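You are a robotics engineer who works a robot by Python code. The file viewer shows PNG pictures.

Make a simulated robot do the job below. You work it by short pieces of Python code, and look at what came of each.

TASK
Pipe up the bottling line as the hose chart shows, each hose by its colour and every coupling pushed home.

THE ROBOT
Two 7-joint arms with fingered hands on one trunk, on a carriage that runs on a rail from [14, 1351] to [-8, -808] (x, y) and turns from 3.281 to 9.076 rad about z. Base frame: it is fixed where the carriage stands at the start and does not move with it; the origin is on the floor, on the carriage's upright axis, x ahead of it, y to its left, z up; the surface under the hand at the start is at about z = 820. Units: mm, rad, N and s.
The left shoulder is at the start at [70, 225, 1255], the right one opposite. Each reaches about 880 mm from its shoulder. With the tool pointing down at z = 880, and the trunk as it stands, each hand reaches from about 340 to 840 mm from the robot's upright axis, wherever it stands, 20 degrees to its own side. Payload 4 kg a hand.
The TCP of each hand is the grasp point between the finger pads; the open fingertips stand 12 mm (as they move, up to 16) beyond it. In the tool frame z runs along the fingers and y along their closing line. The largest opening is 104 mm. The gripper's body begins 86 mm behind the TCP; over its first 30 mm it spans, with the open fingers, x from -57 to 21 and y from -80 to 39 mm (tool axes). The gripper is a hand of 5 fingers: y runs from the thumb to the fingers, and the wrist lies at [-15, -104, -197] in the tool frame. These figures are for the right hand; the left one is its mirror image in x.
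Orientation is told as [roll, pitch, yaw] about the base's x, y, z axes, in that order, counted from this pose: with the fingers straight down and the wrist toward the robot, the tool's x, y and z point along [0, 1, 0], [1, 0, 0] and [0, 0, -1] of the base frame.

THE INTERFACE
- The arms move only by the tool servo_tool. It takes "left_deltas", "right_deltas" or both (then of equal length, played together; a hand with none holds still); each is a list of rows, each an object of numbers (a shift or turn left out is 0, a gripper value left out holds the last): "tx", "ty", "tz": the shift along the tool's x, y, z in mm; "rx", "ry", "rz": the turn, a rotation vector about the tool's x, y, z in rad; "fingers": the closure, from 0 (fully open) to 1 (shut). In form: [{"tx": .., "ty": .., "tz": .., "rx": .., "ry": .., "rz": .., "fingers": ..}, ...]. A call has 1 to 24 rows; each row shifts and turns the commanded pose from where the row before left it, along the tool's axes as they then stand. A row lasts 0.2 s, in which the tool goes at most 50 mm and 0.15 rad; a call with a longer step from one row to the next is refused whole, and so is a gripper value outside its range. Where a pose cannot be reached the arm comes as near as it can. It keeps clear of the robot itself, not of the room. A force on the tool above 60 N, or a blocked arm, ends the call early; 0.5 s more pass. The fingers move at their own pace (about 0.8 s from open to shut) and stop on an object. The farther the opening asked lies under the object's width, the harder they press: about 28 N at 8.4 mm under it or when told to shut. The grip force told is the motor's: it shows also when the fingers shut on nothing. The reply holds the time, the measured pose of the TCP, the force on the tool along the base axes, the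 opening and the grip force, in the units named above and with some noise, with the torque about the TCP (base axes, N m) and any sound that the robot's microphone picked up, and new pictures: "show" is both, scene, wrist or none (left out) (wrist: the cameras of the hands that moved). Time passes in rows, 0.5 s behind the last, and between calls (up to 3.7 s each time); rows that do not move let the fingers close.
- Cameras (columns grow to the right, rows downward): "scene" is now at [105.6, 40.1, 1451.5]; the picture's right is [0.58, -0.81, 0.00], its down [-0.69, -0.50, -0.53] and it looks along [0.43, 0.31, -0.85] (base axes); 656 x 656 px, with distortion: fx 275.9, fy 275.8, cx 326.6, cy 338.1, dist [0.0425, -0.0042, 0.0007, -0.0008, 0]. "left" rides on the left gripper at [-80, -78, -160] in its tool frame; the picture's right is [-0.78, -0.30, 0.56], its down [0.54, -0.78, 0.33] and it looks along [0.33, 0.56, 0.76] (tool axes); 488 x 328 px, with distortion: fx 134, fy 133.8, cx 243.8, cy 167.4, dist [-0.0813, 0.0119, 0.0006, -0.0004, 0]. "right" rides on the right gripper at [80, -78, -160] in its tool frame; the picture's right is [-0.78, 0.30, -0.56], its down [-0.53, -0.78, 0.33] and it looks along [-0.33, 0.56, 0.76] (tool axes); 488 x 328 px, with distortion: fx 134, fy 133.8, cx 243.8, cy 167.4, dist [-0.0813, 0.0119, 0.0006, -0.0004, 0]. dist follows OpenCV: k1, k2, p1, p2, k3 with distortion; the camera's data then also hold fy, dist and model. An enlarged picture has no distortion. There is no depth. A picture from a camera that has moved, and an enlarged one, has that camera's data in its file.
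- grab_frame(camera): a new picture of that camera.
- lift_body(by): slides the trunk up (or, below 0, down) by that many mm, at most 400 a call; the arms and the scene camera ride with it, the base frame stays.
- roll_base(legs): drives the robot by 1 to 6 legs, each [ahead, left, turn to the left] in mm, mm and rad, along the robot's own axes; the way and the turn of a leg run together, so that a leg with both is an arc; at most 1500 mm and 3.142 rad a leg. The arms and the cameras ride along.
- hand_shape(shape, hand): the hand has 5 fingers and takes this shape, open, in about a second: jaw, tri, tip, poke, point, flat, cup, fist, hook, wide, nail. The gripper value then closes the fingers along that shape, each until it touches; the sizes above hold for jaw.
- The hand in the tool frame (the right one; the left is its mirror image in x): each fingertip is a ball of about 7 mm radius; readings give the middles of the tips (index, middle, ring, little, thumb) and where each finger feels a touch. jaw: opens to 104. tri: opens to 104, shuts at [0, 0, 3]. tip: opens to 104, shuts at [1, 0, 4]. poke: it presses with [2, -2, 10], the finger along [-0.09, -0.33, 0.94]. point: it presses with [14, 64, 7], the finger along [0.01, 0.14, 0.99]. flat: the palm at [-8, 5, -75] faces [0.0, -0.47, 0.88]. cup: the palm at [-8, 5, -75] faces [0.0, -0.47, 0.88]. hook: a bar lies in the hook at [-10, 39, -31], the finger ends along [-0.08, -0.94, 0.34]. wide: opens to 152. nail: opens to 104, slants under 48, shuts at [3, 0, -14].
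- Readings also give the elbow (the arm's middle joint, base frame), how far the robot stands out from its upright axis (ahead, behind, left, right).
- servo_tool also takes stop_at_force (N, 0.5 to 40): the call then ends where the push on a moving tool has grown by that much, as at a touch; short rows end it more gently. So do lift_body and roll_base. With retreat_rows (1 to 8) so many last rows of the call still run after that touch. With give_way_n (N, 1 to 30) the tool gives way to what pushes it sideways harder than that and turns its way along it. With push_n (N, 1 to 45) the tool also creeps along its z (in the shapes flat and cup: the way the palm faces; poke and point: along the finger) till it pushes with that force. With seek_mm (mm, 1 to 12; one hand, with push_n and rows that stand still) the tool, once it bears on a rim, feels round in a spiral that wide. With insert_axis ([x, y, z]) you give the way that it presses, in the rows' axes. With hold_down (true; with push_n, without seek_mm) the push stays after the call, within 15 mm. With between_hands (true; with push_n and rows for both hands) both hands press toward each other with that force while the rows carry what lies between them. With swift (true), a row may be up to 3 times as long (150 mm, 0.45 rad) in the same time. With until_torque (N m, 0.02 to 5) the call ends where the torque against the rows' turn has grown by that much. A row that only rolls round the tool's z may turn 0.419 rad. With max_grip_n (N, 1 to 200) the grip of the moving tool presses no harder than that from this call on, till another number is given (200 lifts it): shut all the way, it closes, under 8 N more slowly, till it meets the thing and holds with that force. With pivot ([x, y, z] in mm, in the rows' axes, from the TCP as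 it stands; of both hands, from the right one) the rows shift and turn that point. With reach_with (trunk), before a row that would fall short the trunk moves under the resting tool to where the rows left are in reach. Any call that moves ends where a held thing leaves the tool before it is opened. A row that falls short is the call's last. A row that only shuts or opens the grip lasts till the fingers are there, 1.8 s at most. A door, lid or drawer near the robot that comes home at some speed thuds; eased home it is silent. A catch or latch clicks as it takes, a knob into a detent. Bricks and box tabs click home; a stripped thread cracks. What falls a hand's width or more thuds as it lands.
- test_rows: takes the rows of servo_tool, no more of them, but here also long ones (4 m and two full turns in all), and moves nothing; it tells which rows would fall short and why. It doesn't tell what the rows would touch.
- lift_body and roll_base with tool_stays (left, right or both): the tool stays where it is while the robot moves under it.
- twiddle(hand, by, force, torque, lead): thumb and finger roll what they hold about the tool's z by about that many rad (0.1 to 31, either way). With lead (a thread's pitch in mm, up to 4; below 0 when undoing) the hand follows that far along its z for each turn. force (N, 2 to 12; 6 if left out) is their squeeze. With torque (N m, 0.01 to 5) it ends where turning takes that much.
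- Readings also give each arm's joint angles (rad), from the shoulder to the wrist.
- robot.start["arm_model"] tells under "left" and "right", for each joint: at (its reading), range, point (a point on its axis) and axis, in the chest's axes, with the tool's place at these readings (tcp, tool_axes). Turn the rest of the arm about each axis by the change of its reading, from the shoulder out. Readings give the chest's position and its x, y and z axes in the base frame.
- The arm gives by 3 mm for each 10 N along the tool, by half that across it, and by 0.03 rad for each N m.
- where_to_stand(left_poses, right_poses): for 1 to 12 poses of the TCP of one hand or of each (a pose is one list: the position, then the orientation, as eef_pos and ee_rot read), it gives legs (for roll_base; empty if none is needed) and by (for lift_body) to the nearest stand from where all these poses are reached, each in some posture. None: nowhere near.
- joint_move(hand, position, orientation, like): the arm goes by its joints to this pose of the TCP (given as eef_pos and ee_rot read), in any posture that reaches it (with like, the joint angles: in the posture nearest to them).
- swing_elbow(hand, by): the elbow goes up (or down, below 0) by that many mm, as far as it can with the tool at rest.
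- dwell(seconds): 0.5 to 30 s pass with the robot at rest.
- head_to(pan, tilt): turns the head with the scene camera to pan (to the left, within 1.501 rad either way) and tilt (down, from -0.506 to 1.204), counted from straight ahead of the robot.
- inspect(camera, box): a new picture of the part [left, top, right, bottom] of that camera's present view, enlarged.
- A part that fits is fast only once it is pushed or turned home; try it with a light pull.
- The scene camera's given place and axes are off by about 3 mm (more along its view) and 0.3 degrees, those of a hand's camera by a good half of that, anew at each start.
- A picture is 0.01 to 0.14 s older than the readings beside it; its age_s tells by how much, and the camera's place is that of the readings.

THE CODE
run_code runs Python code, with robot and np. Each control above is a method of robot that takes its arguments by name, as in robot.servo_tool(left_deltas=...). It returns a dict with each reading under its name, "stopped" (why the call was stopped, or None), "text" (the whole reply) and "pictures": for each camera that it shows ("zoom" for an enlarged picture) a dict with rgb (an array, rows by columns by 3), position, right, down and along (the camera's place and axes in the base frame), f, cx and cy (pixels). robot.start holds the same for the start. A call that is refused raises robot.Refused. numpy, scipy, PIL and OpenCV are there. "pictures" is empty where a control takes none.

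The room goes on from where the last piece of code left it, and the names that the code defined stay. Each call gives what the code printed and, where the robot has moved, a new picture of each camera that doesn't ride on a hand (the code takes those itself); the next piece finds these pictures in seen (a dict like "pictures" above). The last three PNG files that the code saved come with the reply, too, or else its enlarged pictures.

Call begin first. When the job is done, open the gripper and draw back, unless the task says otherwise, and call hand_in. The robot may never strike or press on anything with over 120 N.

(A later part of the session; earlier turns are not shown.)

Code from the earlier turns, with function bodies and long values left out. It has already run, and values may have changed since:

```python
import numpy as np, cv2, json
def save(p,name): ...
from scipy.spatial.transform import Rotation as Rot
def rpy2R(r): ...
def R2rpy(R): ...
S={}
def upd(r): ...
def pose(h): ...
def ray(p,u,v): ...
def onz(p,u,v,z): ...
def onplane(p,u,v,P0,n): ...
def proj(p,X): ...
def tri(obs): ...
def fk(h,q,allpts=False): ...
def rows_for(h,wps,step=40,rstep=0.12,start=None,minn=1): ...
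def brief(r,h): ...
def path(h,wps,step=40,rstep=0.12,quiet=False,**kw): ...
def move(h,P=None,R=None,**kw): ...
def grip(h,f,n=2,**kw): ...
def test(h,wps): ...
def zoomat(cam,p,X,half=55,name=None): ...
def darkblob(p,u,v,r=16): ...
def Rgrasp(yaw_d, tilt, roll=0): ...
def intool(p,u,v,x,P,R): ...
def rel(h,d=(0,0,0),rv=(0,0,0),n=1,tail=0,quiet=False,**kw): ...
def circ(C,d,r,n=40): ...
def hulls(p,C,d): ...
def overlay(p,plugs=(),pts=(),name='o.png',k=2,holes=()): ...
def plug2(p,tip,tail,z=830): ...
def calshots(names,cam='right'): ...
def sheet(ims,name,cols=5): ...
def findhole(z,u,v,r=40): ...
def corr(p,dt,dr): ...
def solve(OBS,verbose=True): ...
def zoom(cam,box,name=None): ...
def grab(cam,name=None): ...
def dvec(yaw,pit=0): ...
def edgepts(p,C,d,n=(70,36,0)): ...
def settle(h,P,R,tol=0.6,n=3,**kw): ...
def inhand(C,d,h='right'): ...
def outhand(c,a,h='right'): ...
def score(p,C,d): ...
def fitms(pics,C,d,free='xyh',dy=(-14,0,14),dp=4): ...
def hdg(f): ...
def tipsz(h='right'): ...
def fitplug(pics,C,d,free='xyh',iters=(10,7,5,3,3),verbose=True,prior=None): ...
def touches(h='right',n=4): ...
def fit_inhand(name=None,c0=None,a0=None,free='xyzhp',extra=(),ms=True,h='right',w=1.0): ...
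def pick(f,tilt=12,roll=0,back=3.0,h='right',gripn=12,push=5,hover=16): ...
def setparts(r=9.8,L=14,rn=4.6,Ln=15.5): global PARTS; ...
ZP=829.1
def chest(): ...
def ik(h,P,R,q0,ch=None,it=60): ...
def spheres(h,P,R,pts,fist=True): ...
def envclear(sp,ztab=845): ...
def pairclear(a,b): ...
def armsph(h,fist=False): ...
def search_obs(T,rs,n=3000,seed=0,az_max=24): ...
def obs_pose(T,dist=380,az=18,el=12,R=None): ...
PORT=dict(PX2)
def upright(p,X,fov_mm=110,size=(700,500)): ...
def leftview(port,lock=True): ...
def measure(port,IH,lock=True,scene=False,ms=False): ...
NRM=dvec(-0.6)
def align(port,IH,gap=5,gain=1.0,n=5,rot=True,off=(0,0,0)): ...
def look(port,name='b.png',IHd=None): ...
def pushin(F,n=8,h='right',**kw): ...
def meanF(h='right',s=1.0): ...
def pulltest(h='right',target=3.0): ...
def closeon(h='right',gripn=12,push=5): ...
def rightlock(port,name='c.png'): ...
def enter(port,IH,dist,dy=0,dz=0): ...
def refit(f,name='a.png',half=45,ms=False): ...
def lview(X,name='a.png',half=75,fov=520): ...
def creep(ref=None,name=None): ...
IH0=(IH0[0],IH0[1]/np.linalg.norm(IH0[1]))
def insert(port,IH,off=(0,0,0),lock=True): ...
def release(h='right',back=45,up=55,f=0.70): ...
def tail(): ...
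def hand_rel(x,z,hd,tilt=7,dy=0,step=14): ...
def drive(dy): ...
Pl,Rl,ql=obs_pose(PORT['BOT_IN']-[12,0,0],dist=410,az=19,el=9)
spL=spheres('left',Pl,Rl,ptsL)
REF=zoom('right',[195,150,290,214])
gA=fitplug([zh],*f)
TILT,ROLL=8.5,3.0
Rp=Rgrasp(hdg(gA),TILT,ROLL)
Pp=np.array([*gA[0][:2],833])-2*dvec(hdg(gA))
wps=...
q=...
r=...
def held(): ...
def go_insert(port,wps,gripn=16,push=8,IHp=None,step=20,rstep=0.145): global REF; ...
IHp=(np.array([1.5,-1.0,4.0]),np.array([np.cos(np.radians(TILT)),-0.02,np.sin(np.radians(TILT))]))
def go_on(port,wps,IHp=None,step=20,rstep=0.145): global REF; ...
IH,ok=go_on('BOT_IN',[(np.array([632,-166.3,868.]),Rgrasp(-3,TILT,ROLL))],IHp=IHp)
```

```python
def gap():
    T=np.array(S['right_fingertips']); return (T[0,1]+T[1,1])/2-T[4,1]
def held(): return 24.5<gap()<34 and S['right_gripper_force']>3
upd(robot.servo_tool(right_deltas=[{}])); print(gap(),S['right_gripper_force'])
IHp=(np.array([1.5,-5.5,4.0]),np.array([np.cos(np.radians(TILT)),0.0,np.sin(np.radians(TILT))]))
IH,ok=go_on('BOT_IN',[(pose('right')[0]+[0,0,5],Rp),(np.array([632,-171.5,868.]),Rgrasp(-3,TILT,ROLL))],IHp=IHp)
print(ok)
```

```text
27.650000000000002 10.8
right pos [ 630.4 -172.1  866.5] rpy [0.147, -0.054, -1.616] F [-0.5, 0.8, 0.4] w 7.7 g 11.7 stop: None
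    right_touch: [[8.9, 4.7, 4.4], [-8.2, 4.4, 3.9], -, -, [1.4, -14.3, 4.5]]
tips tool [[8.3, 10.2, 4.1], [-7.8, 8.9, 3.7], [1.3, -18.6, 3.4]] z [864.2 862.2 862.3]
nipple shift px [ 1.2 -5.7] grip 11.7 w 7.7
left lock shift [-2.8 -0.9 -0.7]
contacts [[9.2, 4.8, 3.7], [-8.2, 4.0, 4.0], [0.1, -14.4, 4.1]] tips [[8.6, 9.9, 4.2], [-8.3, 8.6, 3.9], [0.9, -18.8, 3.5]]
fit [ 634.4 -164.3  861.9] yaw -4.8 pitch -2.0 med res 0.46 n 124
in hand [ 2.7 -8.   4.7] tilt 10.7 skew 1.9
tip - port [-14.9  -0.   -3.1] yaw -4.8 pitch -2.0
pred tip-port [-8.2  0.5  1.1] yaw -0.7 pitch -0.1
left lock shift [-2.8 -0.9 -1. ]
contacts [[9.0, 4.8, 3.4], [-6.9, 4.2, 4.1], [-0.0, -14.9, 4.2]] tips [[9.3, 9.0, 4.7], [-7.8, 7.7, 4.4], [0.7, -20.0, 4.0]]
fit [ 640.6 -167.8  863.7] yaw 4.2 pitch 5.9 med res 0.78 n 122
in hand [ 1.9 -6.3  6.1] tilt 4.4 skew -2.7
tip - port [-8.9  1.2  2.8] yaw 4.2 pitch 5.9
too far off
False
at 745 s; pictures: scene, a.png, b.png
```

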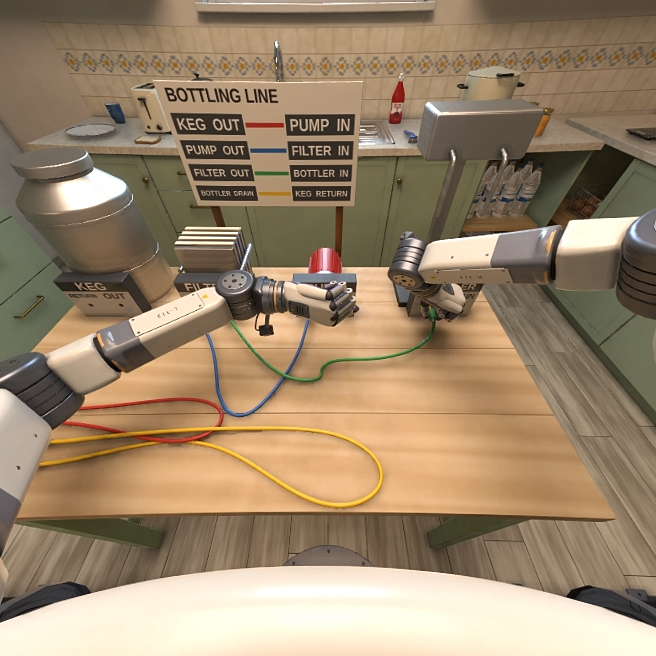

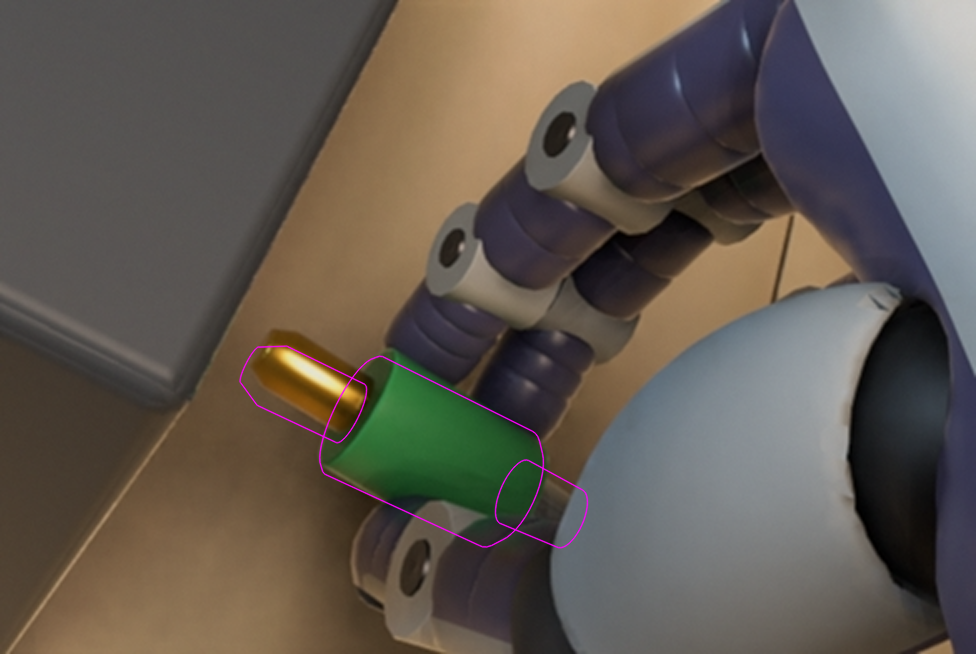

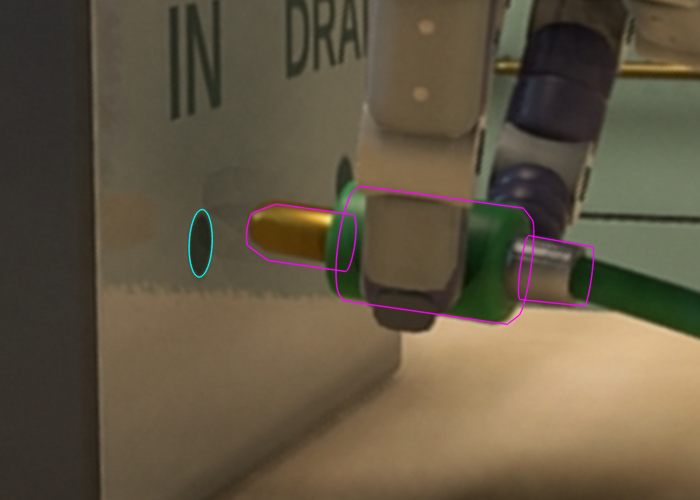

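```python
creep(); print(gap())
IH=measure('BOT_IN',(np.array([2.7,-6.5,4.7]),IH[1]),ms=True)
```

```text
nipple shift px [ 2.6 -5.4] grip 10.5 w 8.6
28.35
left lock shift [-2.8 -0.9 -0.9]
contacts [[9.0, 4.8, 3.8], [-8.0, 3.8, 4.2], [0.1, -13.8, 3.7]] tips [[9.3, 9.0, 4.7], [-7.6, 8.9, 3.5], [0.2, -19.9, 4.1]]
fit [ 640.9 -167.8  863.8] yaw -2.7 pitch 6.8 med res 0.47 n 137
in hand [ 2.2 -6.2  6. ] tilt 3.9 skew 4.2
tip - port [-8.6 -2.5  3.4] yaw -2.7 pitch 6.8
at 752 s; pictures: scene, a.png, b.png
```

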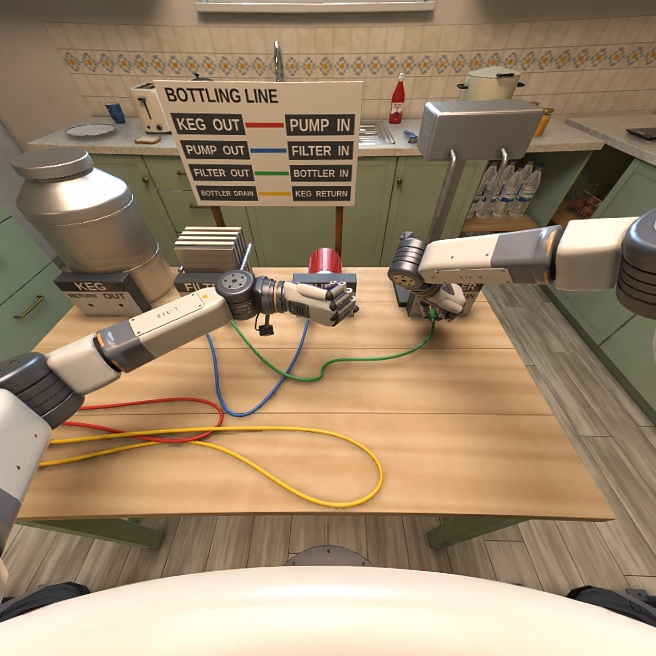

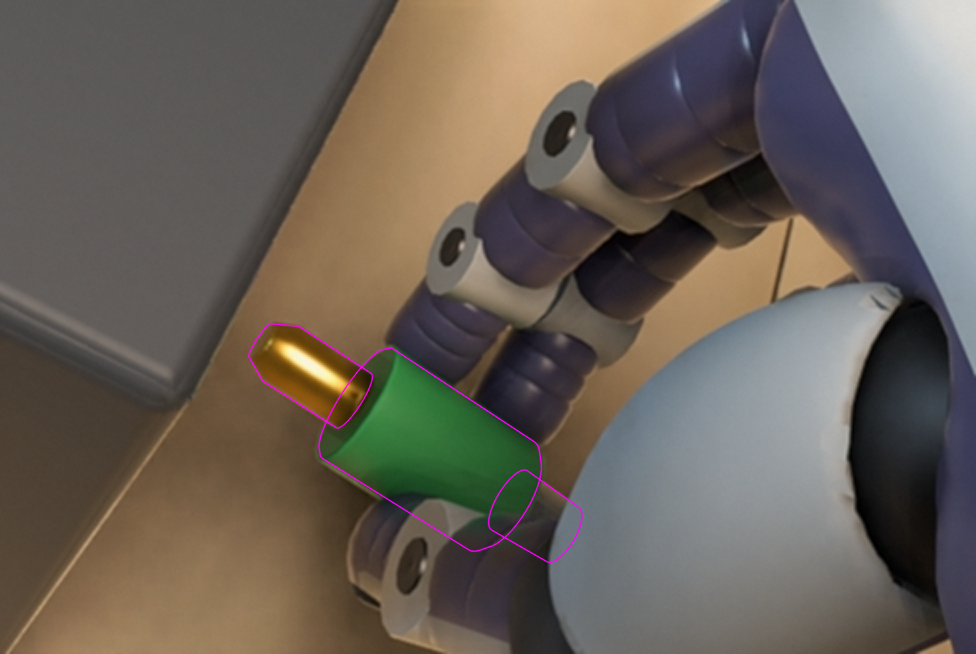

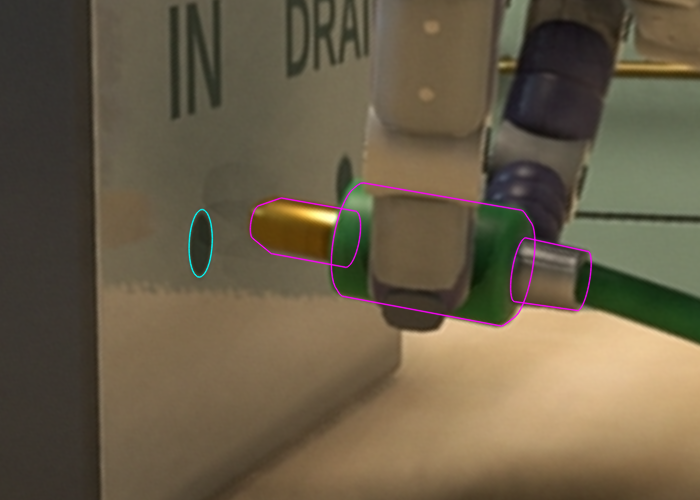

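```python
def align(port,IH,gap=5,gain=1.0,n=5,rot=True,off=(0,0,0),mintilt=8.0):
    P,R=pose('right'); C,d=outhand(*IH); tip=C+30*d
    tin=np.degrees(np.arctan2(IH[1][2],IH[1][0])); pit=np.radians(np.clip(mintilt-tin,0,4))
    tgt=NRM*np.cos(pit)+np.array([0,0,np.sin(pit)])
    w=np.cross(d,tgt) if rot else np.zeros(3)
    dR=Rot.from_rotvec(w).as_matrix()
    P1=PORT[port]+np.array(off)-gap*NRM+dR@(P-tip)
    rel('right',(P1-P)*gain,w,n=n,tail=2,quiet=True,stop_at_force=4)
    upd(robot.dwell(seconds=0.5)); C,d=outhand(*IH); print('pred tip-port',C+30*d-PORT[port],'yaw %.1f pitch %.1f'%(hdg((C,d)),np.degrees(np.arcsin(d[2]))))
def insert(port,IH,off=(0,0,0),lock=True,doalign=True):
    if doalign: align(port,IH,gap=9,off=off,n=3)
    IH=measure(port,IH,lock=lock,ms=True); C,d=outhand(*IH); e=C+30*d-PORT[port]-np.array(off)
    if np.hypot(e[1],e[2])>3.0: print('too far off'); return IH,False
    dep=enter(port,IH,-e[0]+8.5,dy=-0.8*e[1],dz=-0.8*e[2])
    if dep<4: print('not entered'); return IH,False
    grip('right',1.0,n=2,max_grip_n=25)
    r=pushin(10,n=8); ok='snap' in r['text']
    r=pushin(18,n=10); ok=ok or 'snap' in r['text']
    look(port,'c.png'); return IH,ok
IH,ok=insert('BOT_IN',IH); print(ok)
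```

```text
pred tip-port [-9.4  0.4  0.1] yaw -0.6 pitch 3.9
left lock shift [-2.7 -0.8 -0.9]
contacts [[8.0, 5.0, 3.9], [-8.2, 3.6, 4.0], [-0.3, -15.0, 4.5]] tips [[8.0, 9.2, 4.4], [-9.3, 8.0, 4.4], [1.0, -20.1, 4.2]]
fit [ 641.3 -165.9  861.7] yaw -0.9 pitch 5.0 med res 0.47 n 140
in hand [ 3.5 -6.4  6.4] tilt 2.8 skew 4.6
tip - port [-8.1  0.4  0.4] yaw -0.9 pitch 5.0
right pos [ 649.9 -172.4  867.5] rpy [0.133, -0.051, -1.515] F [-1.3, -1.3, 0.2] w 7.7 g 16.1 stop: stopped in row 13 (right hand): the force on the tool changed by as much as was asked; the commanded pose now lies on the row's line, as far along as the tool got
    right_touch: [[8.7, 5.7, 3.7], [-8.3, 2.6, 4.1], -, -, [-0.1, -14.6, 3.9]]
F [-1.8 -1.2 -0.1] depth by reading 4.6
right pos [ 649.8 -172.4  867.7] rpy [0.13, -0.048, -1.515] F [-5.7, -0.1, 0.9] w 6.4 g 24.4 stop: None
    right_touch: [[7.6, 6.1, 4.4], [-9.9, 3.8, 4.0], -, -, [2.5, -14.2, 5.0]]
right pos [ 652.5 -172.9  868.3] rpy [0.129, -0.052, -1.517] F [-7.2, -0.3, 1.4] w 6.2 g 25.2 stop: None
    right_touch: [[4.2, 4.1, 5.0], [-8.2, 2.7, 5.5], -, -, [-2.1, -13.8, 4.6]]
moved [ 2.7 -0.5  0.6] mean [-6.87, -1.12, 1.26]
chest position: [0.1, 103.0, 1151.6]
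chest axes: [[0.9999, -0.0118, 0.0013], [0.0118, 0.9999, 0.0002], [-0.0013, -0.0002, 1.0]]
head pan, tilt: [0.002, 0.848]
right pos [ 661.3 -171.9  871.7] rpy [0.133, -0.05, -1.513] F [-8.8, 0.4, 5.9] w 4.6 g 19.9 stop: None
    right_touch: [[8.5, 1.6, 7.3], [-8.8, 5.4, 10.5], -, -, [-4.3, -10.2, 4.9]]
moved [8.8 1.  3.4] mean [-11.91, -3.25, 2.54]
chest position: [-0.6, 102.8, 1151.8]
chest axes: [[0.9999, -0.0115, 0.0022], [0.0115, 0.9999, -0.0002], [-0.0022, 0.0002, 1.0]]
head pan, tilt: [0.002, 0.848]
False
at 771 s; pictures: scene, b.png, a.png, c.png
```

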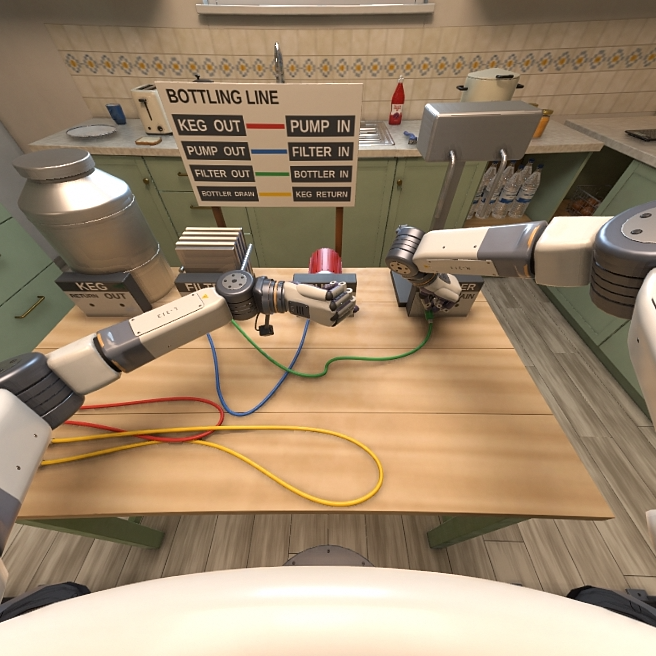

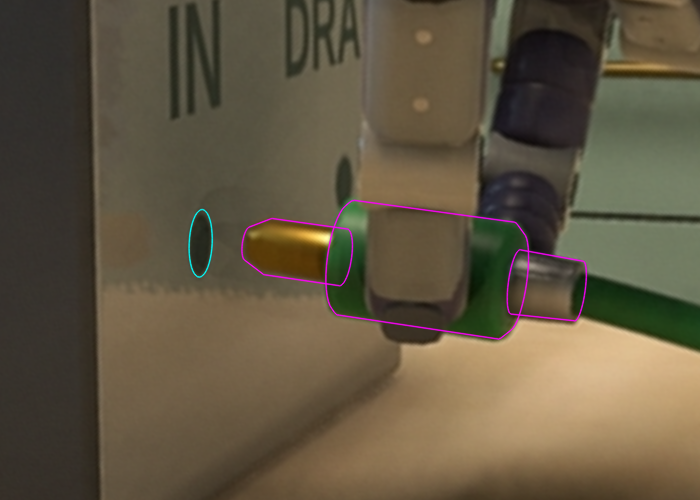

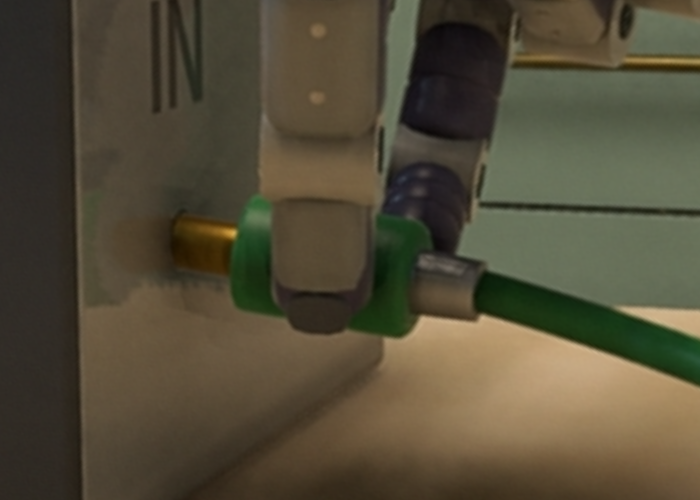

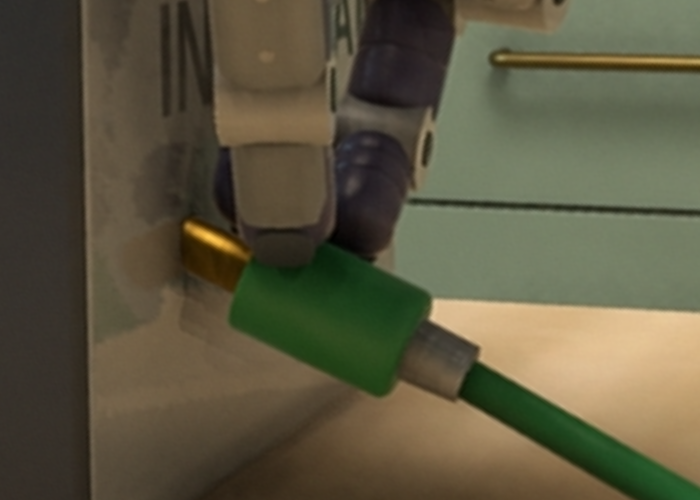

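```python
r=upd(robot.dwell(seconds=0.5)); brief(r,'right'); print(r.get('heard'),gap())
look('BOT_IN','a.png'); lview(PORT['BOT_IN']-[50,0,20],'b.png',half=60,fov=260)
```

```text
right pos [ 661.8 -170.8  873.6] rpy [0.134, -0.051, -1.512] F [-7.9, 1.1, 8.5] w 6.8 g 4.4 stop: None
    right_touch: [[15.8, 13.0, -10.1], [-4.9, 4.2, 10.7], -, -, [-1.0, -8.1, 7.8]]
None 15.100000000000001
at 772 s; pictures: scene, a.png, b.png
```

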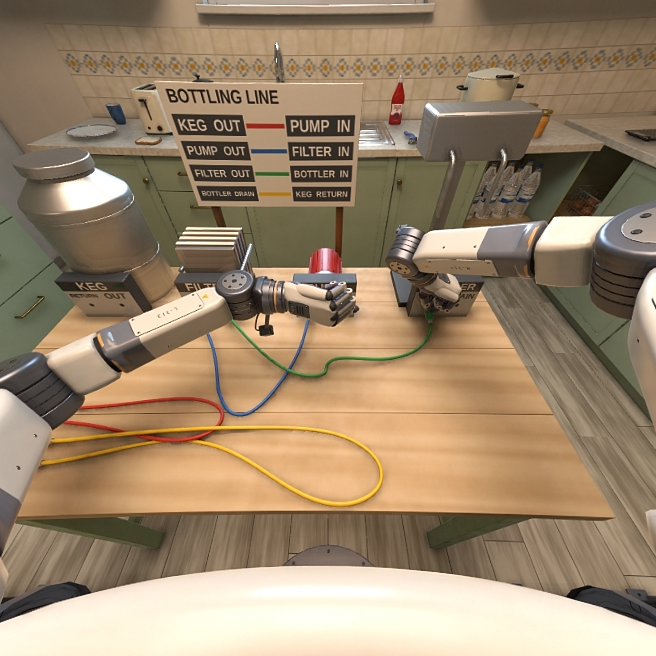

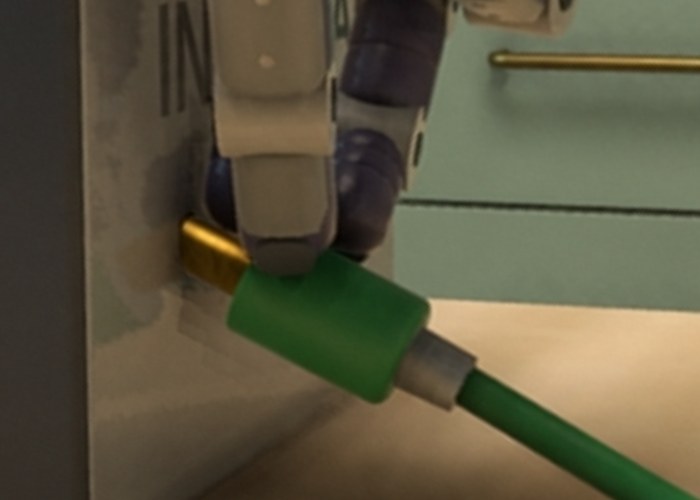

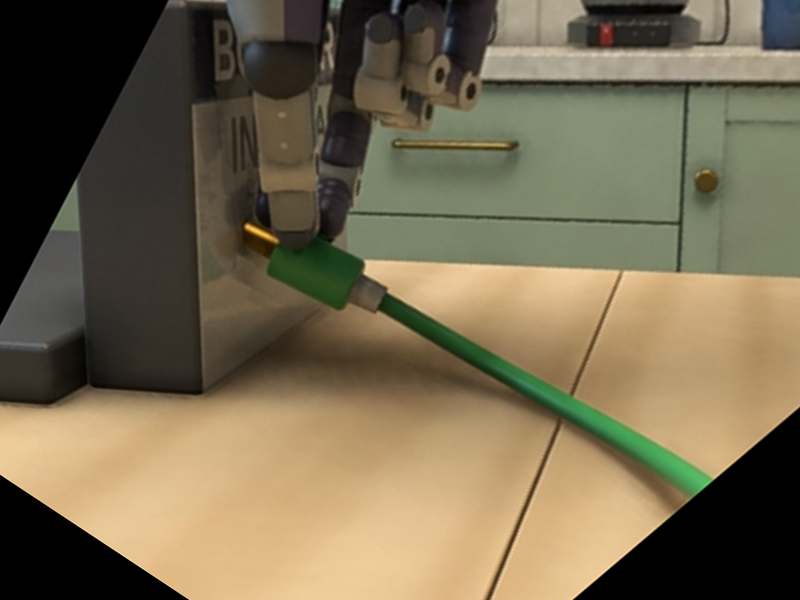

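```python
r=rel('right',(-4,0,5),n=2); print(r.get('heard'))
r=rel('right',(-14,0,12),n=2); print(r.get('heard'))
grip('right',0.3,n=1,max_grip_n=200); r=grip('right',0.70,n=1)
lview(PORT['BOT_IN']-[50,0,20],'b.png',half=60,fov=260)
ps=grab('scene'); zs=zoomat('scene',ps,np.array([620,-150,830.]),half=70); save(zs['rgb'],'a.png')
```

```text
right pos [ 661.3 -170.7  874.5] rpy [0.132, -0.048, -1.513] F [-0.8, 1.3, 1.5] w 4.5 g 5.2 stop: stopped in row 2 (right hand): the held thing left the tool; the commanded pose is now the measured one
    right_touch: [-, -, -, -, [2.9, -8.9, 8.6]]
None
right pos [ 648.6 -170.   884.7] rpy [0.132, -0.052, -1.512] F [0.8, -0.1, 0.1] w 0.0 g 7.1 stop: None
None
right pos [ 648.2 -170.2  884.9] rpy [0.132, -0.052, -1.512] F [-0.8, 0.2, 0.1] w 73.8 g 0.1 stop: None
right pos [ 648.2 -170.2  884.9] rpy [0.132, -0.052, -1.512] F [-0.1, -0.7, -0.5] w 30.5 g 0.0 stop: None
at 777 s; pictures: scene, b.png, a.png
```

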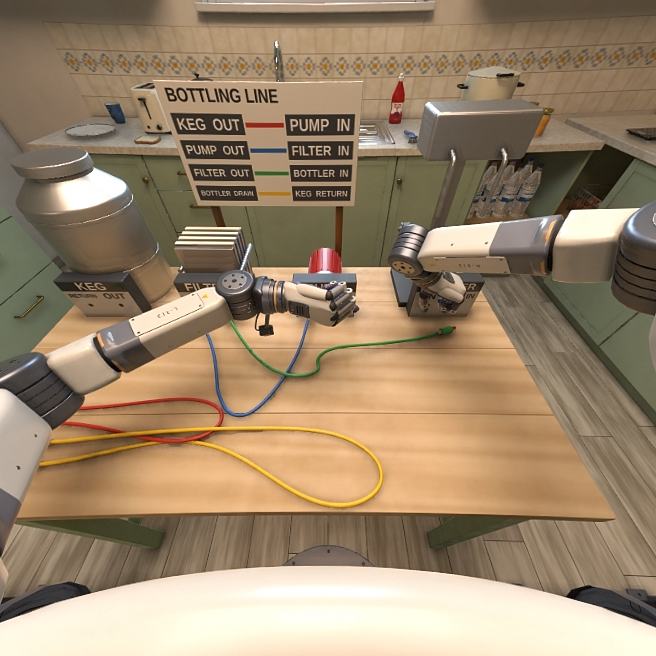

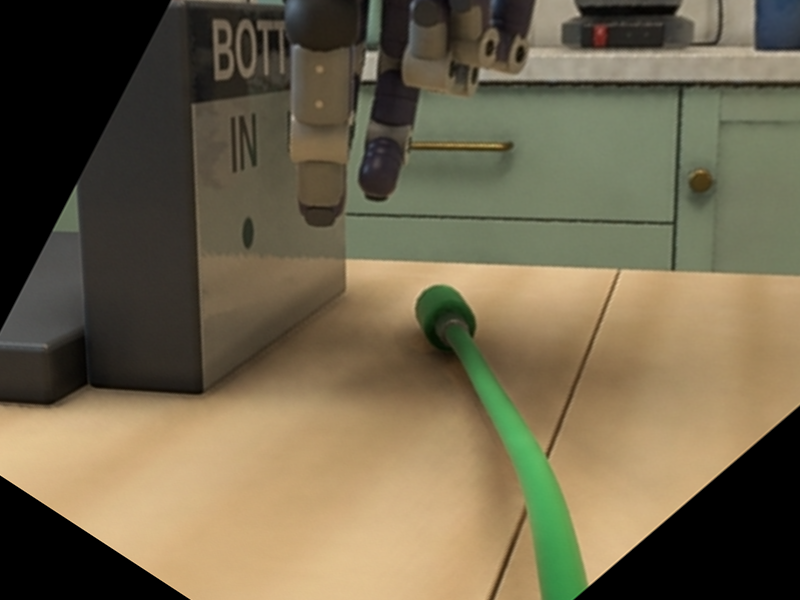

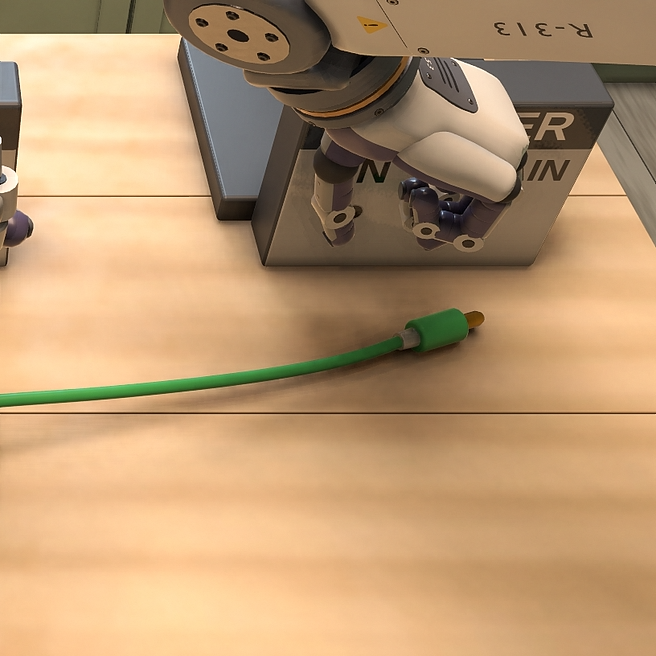

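```python
f=plug2(zs,(484,317),(400,341),ZP); gA=fitplug([zs],*f); overlay(zs,[gA],name='a.png',k=1)
H=onz(zs,350,356,827.); print('hose pt',H)
Rc=Rgrasp(-42,9,5); Pc=np.array([H[0]-3,H[1]-3,834.])
r=test('right',[(np.array([610,-165,880.]),Rgrasp(-15,9,0)),(Pc+[0,0,22],Rc),(Pc,Rc),(Pc+[-48,-8,1],Rc)])
for p in [(21,-80,-86),(-57,-80,-86),(84,-85,-169)]: print(Pc+Rc@np.array(p,float))
```

```text
plug [ 620.  -209.   829.1] heading -71.2 len 54.7
fit [ 620.  -207.5  829.1] yaw -70.5 pitch 0.0 med res 0.43 n 71
hose pt [ 603.2 -156.5  827. ]
every row is in reach
right fingertips at the last pose, as now bent (base frame): [[544.0, -191.0, 834.0], [530.0, -180.0, 832.0], [535.0, -138.0, 885.0], [527.0, -129.0, 889.0], [567.0, -152.0, 830.0]]
[664.1 -99.4 914.9]
[606.1 -48.7 902.8]
[ 709.3 -122.7 1006. ]
at 777 s; pictures: scene, a.png
```

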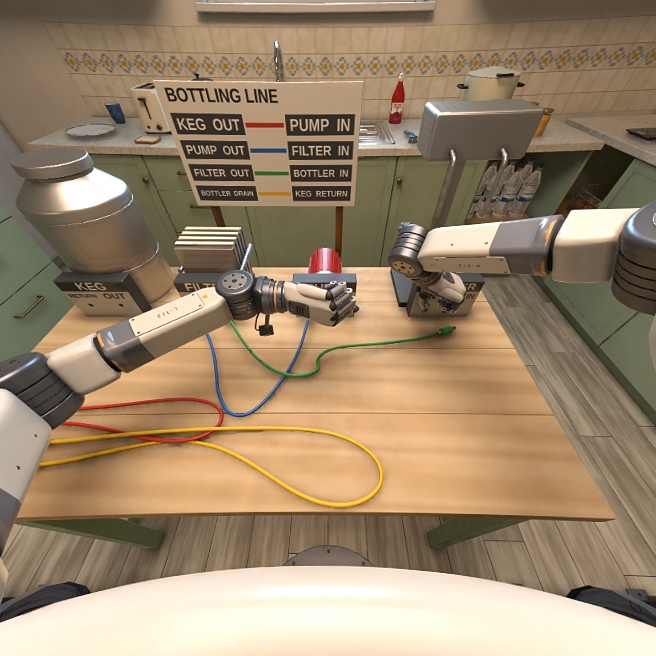

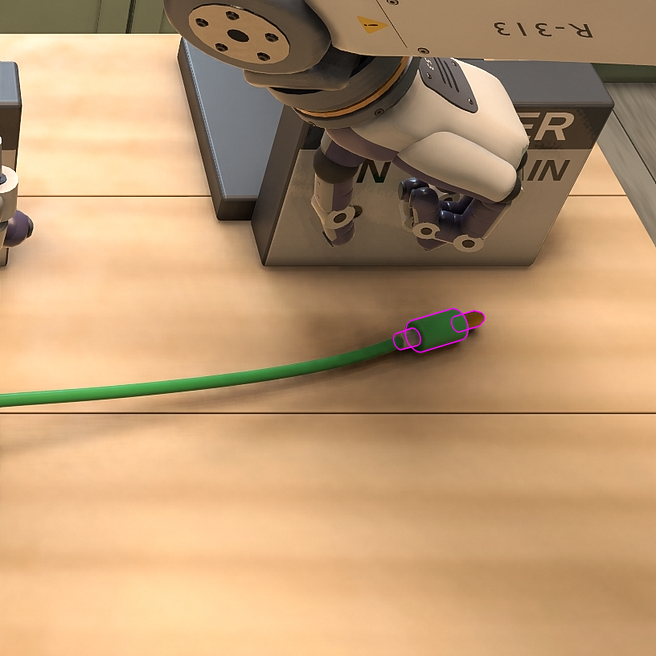

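```python
q,pts=ik('right',Pc+[-48,-8,1],Rc,S['right_joint angles']); print('pair',pairclear(spheres('right',Pc+[-48,-8,1],Rc,pts),armsph('left',True)))
path('right',[(np.array([610,-165,880.]),Rgrasp(-15,9,0)),(Pc+[0,0,22],Rc)],step=15,rstep=0.1)
r=move('right',Pc+[0,0,-3],Rc,step=2,stop_at_force=3); tipsz('right')
rel('right',(0,0,0.8),quiet=True)
r=rel('right',(-58,-8,0),n=11,tail=1,stop_at_force=6)
rel('right',(3,3,0),n=1,quiet=True); rel('right',(0,0,24),n=4,tail=1)
ph=grab('right'); zh=zoomat('right',ph,gA[0]+[-45,0,0],half=55); save(zh['rgb'],'a.png')
```

```text
pair 39.046839967181114
right pos [ 599.4 -159.9  856.3] rpy [0.152, -0.083, -2.302] F [-0.4, 0.2, 0.2] w 30.9 g 0.0 stop: None
right pos [ 600.8 -160.1  833.8] rpy [0.161, -0.086, -2.302] F [0.5, -0.6, 0.0] w 31.7 g 0.0 stop: stopped in row 13 (right hand): the force on the tool changed by as much as was asked; the commanded pose now lies on the row's line, as far along as the tool got
    right_touch: [-, -, -, -, [-5.9, -26.1, 12.3]]
tips tool [[9.0, 23.0, 3.3], [-9.2, 22.6, 3.4], [-0.8, -23.7, 2.5]] z [834.  830.9 829.2]
right pos [ 543.1 -167.1  834. ] rpy [0.161, -0.084, -2.302] F [-0.2, -0.9, 1.7] w 31.7 g 0.1 stop: stopped in row 12 (right hand): the force on the tool changed by as much as was asked; the commanded pose now lies on the row's line, as far along as the tool got
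    right_touch: [-, -, -, -, [-5.6, -23.7, 10.9]]
right pos [ 545.9 -162.7  858.8] rpy [0.161, -0.086, -2.302] F [0.0, -0.7, -0.8] w 31.6 g 0.0 stop: None
at 788 s; pictures: scene, a.png
```

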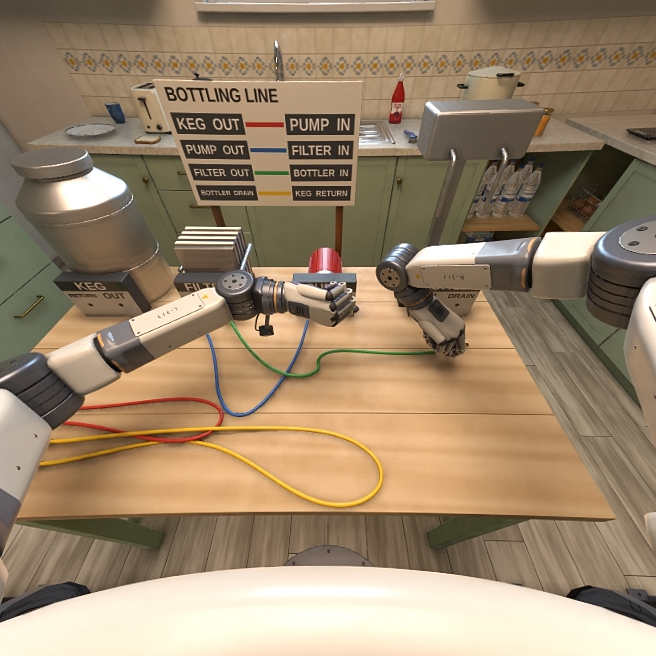

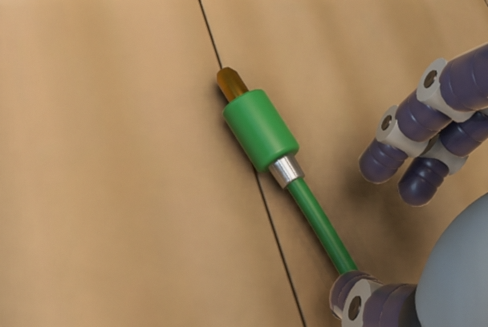

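```python
f=plug2(zh,(222,69),(293,183),ZP); gA=fitplug([zh],*f)
TILT,ROLL=9.5,1.8
Rp=Rgrasp(hdg(gA),TILT,ROLL); Pp=np.array([*gA[0][:2],833])-2.5*dvec(hdg(gA))
wps=[(Pp+[0,0,22],Rp),(Pp,Rp),(np.array([632,-166.7,869.]),Rgrasp(-3,5,ROLL)),(np.array([662,-166.7,869.]),Rgrasp(-3,5,ROLL))]
r=test('right',wps)
if 'every row' in r['text']:
    r=pick(gA,tilt=TILT,roll=ROLL,back=2.5,hover=14,push=5)
    gA2=refit(gA,'a.png',half=40,ms=True); inhand(*gA2)
```

```text
plug [ 567.2 -219.3  829.1] heading -77.2 len 55.1
fit [ 566.9 -218.8  829.1] yaw -76.6 pitch 0.0 med res 0.47 n 76
every row is in reach
right fingertips at the last pose, as now bent (base frame): [[670.0, -191.0, 865.0], [652.0, -190.0, 865.0], [633.0, -157.0, 920.0], [622.0, -156.0, 925.0], [664.0, -144.0, 864.0]]
xy error [-0.9 -0. ]
right pos [ 566.6 -216.1  833.6] rpy [0.164, -0.03, -2.914] F [0.6, -1.0, -0.5] w 31.6 g 0.0 stop: stopped in row 8 (right hand): the force on the tool changed by as much as was asked; the commanded pose now lies on the row's line, as far along as the tool got
right pos [ 566.6 -215.7  833.3] rpy [0.164, -0.025, -2.913] F [-0.6, 0.0, 6.2] w 31.2 g 0.1 stop: None
    right_touch: [-, [-13.8, 21.1, 10.7], -, -, [-5.8, -24.9, 11.5]]
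tips tool [[9.0, 23.0, 3.3], [-9.9, 23.1, 4.1], [0.0, -22.7, 3.5]] z [832.1 828.2 829.3]
in hand [2.4 0.3 4.7] tilt 9.4 skew -0.3
score 15.0 fit [ 566.5 -219.2  829.1] yaw -76.7 pitch 0.0 med res 0.53 n 81
in hand [2.7 0.8 4.7] tilt 9.4 skew -0.2
at 796 s; pictures: scene, a.png
```

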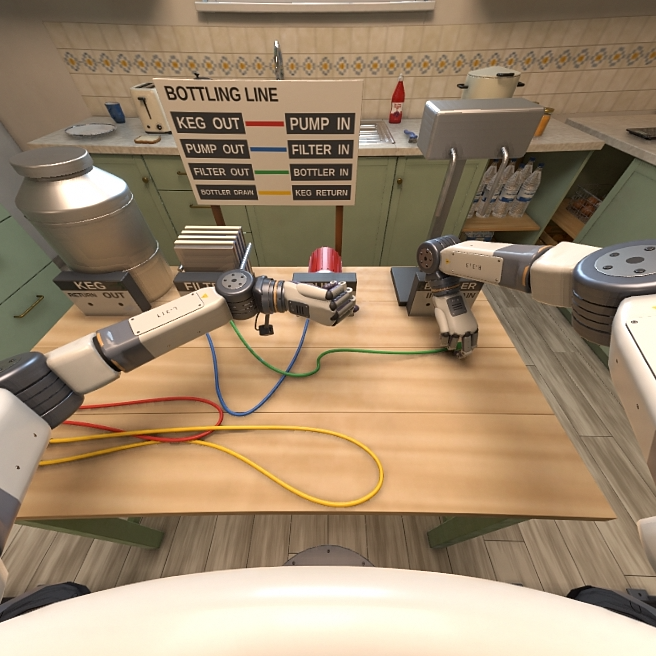

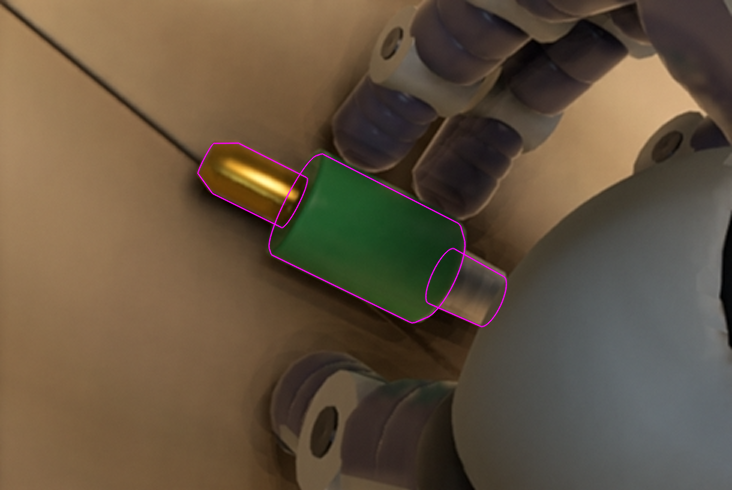

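```python
def align(port,IH,gap=5,gain=1.0,n=5,rot=True,off=(0,0,0),pitch=-1.0):
    P,R=pose('right'); C,d=outhand(*IH); tip=C+30*d
    pit=np.radians(pitch); tgt=NRM*np.cos(pit)+np.array([0,0,np.sin(pit)])
    w=np.cross(d,tgt) if rot else np.zeros(3)
    dR=Rot.from_rotvec(w).as_matrix()
    P1=PORT[port]+np.array(off)-gap*NRM+dR@(P-tip)
    rel('right',(P1-P)*gain,w,n=n,tail=1,quiet=True)
    C,d=outhand(*IH); print('pred tip-port',C+30*d-PORT[port],'yaw %.1f pitch %.1f'%(hdg((C,d)),np.degrees(np.arcsin(d[2]))))
def approach(port,IH,lock=True,tries=3):
    for k in range(tries):
        align(port,IH,gap=9,n=3)
        if not held(): print('lost'); return IH,False
        IH=measure(port,IH,lock=lock,ms=True); C,d=outhand(*IH); e=C+30*d-PORT[port]
        pit=np.degrees(np.arcsin(d[2])); yaw=hdg((C,d))+0.6
        if np.hypot(e[1],e[2])<2.0 and -3<pit<1.2 and abs(yaw)<2.5: break
    else:
        print('not aligned'); return IH,False
    dep=enter(port,IH,-e[0]+8.5,dy=-0.8*e[1],dz=-0.8*e[2])
    return IH,dep
def go_on(port,wps,IHp=None,step=20,rstep=0.145):
    global REF
    if not held(): print('no grip'); return None,False
    REF=zoom('right',[195,150,290,214])
    r=path('right',wps,step=step,rstep=rstep); tipsz('right')
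    if r['stopped'] or not held(): print('lost'); return None,False
    creep()
    IH=measure(port,IHp if IHp is not None else IH0,ms=True)
    C,d=outhand(*IH)
    if abs(hdg((C,d)))>14 or abs(d[2])>0.25: print('odd pose'); return IH,False
    return approach(port,IH)
closeon(gripn=16,push=4.5)
T=np.array(S['right_fingertips']); ym=((T[0,1]+T[1,1])/2+T[4,1])/2-0.5; print('ymid',ym,gap())
IHp=(np.array([2.7,ym,5.0]),np.array([np.cos(np.radians(7)),0.0,np.sin(np.radians(7))]))
IH,dep=go_on('BOT_IN',[(pose('right')[0]+[0,0,7],Rp),(np.array([630,-166.3+ym,868.]),Rgrasp(-1,7,ROLL))],IHp=IHp)
print(dep)
```

```text
right pos [ 566.2 -216.6  833.6] rpy [0.164, -0.031, -2.912] F [0.6, 0.2, 5.1] w 30.2 g 0.0 stop: None
    right_touch: [-, [-12.9, 20.1, 13.2], -, -, [-5.1, -25.5, 11.8]]
tips tool [[9.0, 23.0, 3.3], [-9.3, 22.1, 4.1], [-0.2, -24.3, 3.0]] z [832.5 828.7 829.9]
right pos [ 566.3 -215.9  833.2] rpy [0.164, -0.029, -2.912] F [-1.2, 0.1, 2.8] w 12.9 g 15.7 stop: None
    right_touch: [[7.9, 7.7, 3.8], [-10.1, 9.9, 6.9], -, -, [-0.3, -10.7, 4.1]]
tips tool [[10.3, 11.7, 4.4], [-8.9, 14.5, 3.5], [0.0, -16.4, 3.0]] z [830.9 828.7 829.8]
ymid -2.1499999999999995 29.5
right pos [ 631.7 -168.8  865.3] rpy [0.121, -0.039, -1.581] F [0.1, 0.7, -0.6] w 11.3 g 11.6 stop: None
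    right_touch: [[8.6, 7.9, 4.1], [-8.5, 9.1, 2.3], -, -, [0.2, -11.5, 3.4]]
tips tool [[9.8, 12.0, 5.5], [-9.1, 13.8, 3.7], [0.0, -16.4, 3.0]] z [861.5 861.1 861.7]
nipple shift px [ 1. -4.] grip 11.6 w 11.3
left lock shift [-1.7 -0.5 -0.6]
contacts [[8.7, 8.2, 4.2], [-9.1, 9.2, 3.0], [-0.1, -10.8, 3.1]] tips [[9.8, 12.0, 5.5], [-9.1, 13.8, 3.7], [0.0, -16.4, 3.0]]
fit [ 636.3 -167.9  860.7] yaw 2.3 pitch -2.3 med res 0.48 n 139
in hand [ 4.5 -1.2  5. ] tilt 9.1 skew -3.3
tip - port [-13.    0.1  -4.4] yaw 2.3 pitch -2.3
pred tip-port [-8.4  0.6  0.1] yaw -0.4 pitch -1.1
left lock shift [-1.5 -0.4 -0.7]
contacts [[8.9, 8.2, 5.2], [-8.8, 9.0, 3.2], [0.2, -11.3, 3.1]] tips [[9.5, 11.6, 4.9], [-8.4, 12.9, 4.2], [0.0, -16.4, 3.0]]
fit [ 640.  -164.9  863.9] yaw -0.3 pitch -1.3 med res 0.46 n 135
in hand [ 3.6 -2.5  5.6] tilt 9.3 skew -3.3
tip - port [-9.2  1.7 -0.7] yaw -0.3 pitch -1.3
right pos [ 651.1 -168.7  869.5] rpy [0.139, -0.041, -1.636] F [-4.3, -0.8, -0.4] w 10.1 g 16.0 stop: None
    right_touch: [[10.7, 8.2, 4.1], [-9.3, 9.6, 3.3], -, -, [-0.9, -10.9, 2.1]]
F [-4.5 -0.5 -0.4] depth by reading 6.2
6.170379922782197
at 810 s; pictures: scene, b.png, a.png
```

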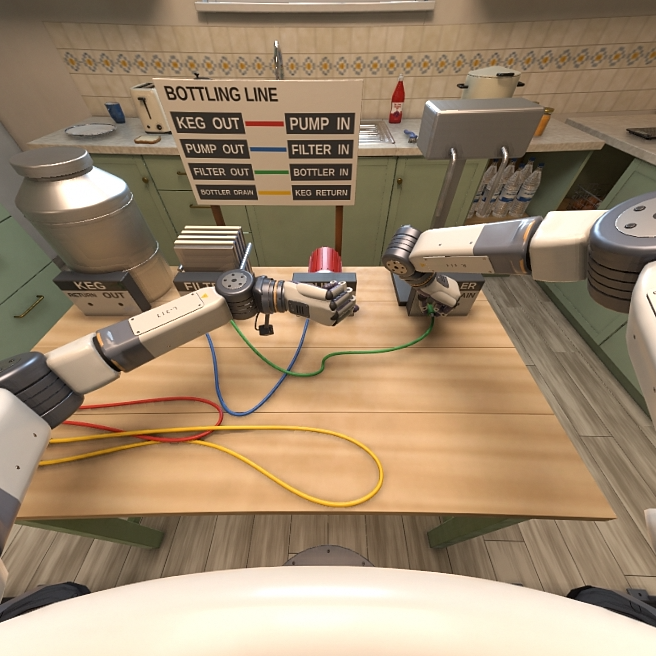

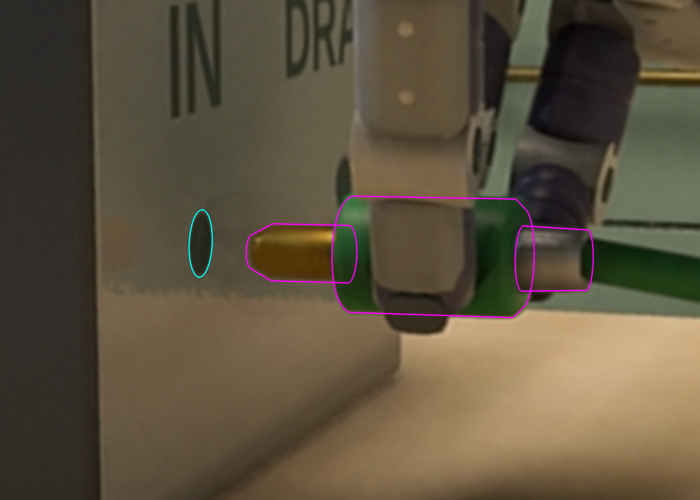

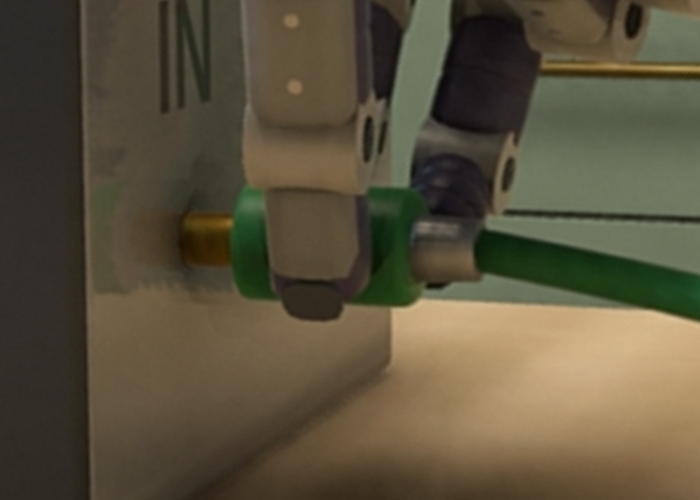

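```python
def home(port):
    grip('right',1.0,n=1,max_grip_n=25)
    r=pushin(10,n=8); ok='snap' in r['text']; look(port,'a.png'); print('gap',gap())
    if gap()<25: return False
    r=pushin(18,n=10); ok=ok or 'snap' in r['text']
    look(port,'c.png'); return ok
ok=home('BOT_IN'); print(ok)
```

```text
right pos [ 651.4 -168.2  869.7] rpy [0.139, -0.038, -1.635] F [-4.1, -0.1, 0.3] w 8.8 g 24.7 stop: None
    right_touch: [[8.7, 7.7, 4.7], [-10.2, 7.6, 3.0], -, -, [-0.8, -10.6, 2.6]]
right pos [ 655.2 -169.9  869.4] rpy [0.138, -0.041, -1.637] F [-7.5, -0.6, -1.0] w 8.2 g 25.4 stop: None
    right_touch: [[8.7, 8.1, 5.1], [-10.2, 8.9, 3.5], -, -, [-1.0, -10.7, 3.6]]
moved [ 3.8 -1.7 -0.3] mean [-4.85, -0.5, -0.51]
chest position: [0.7, 101.2, 1150.5]
chest axes: [[0.9999, -0.0118, 0.0009], [0.0118, 0.9999, 0.0001], [-0.0009, -0.0001, 1.0]]
head pan, tilt: [0.002, 0.848]
gap 27.25
right pos [ 666.  -167.6  870.5] rpy [0.134, -0.04, -1.631] F [-11.0, 0.6, -0.2] w 9.1 g 25.2 stop: None
    right_touch: [[0.7, 8.3, 4.5], [-9.6, 9.3, 3.9], -, -, [-5.4, -11.4, 2.8]]
    heard: snap
moved [10.8  2.3  1.1] mean [-10.05, 0.15, 0.27]
chest axes: [[0.9999, -0.0119, 0.0018], [0.0119, 0.9999, -0.0001], [-0.0018, 0.0001, 1.0]]
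head pan, tilt: [0.002, 0.848]
heard: snap
True
at 815 s; pictures: scene, a.png, c.png
```

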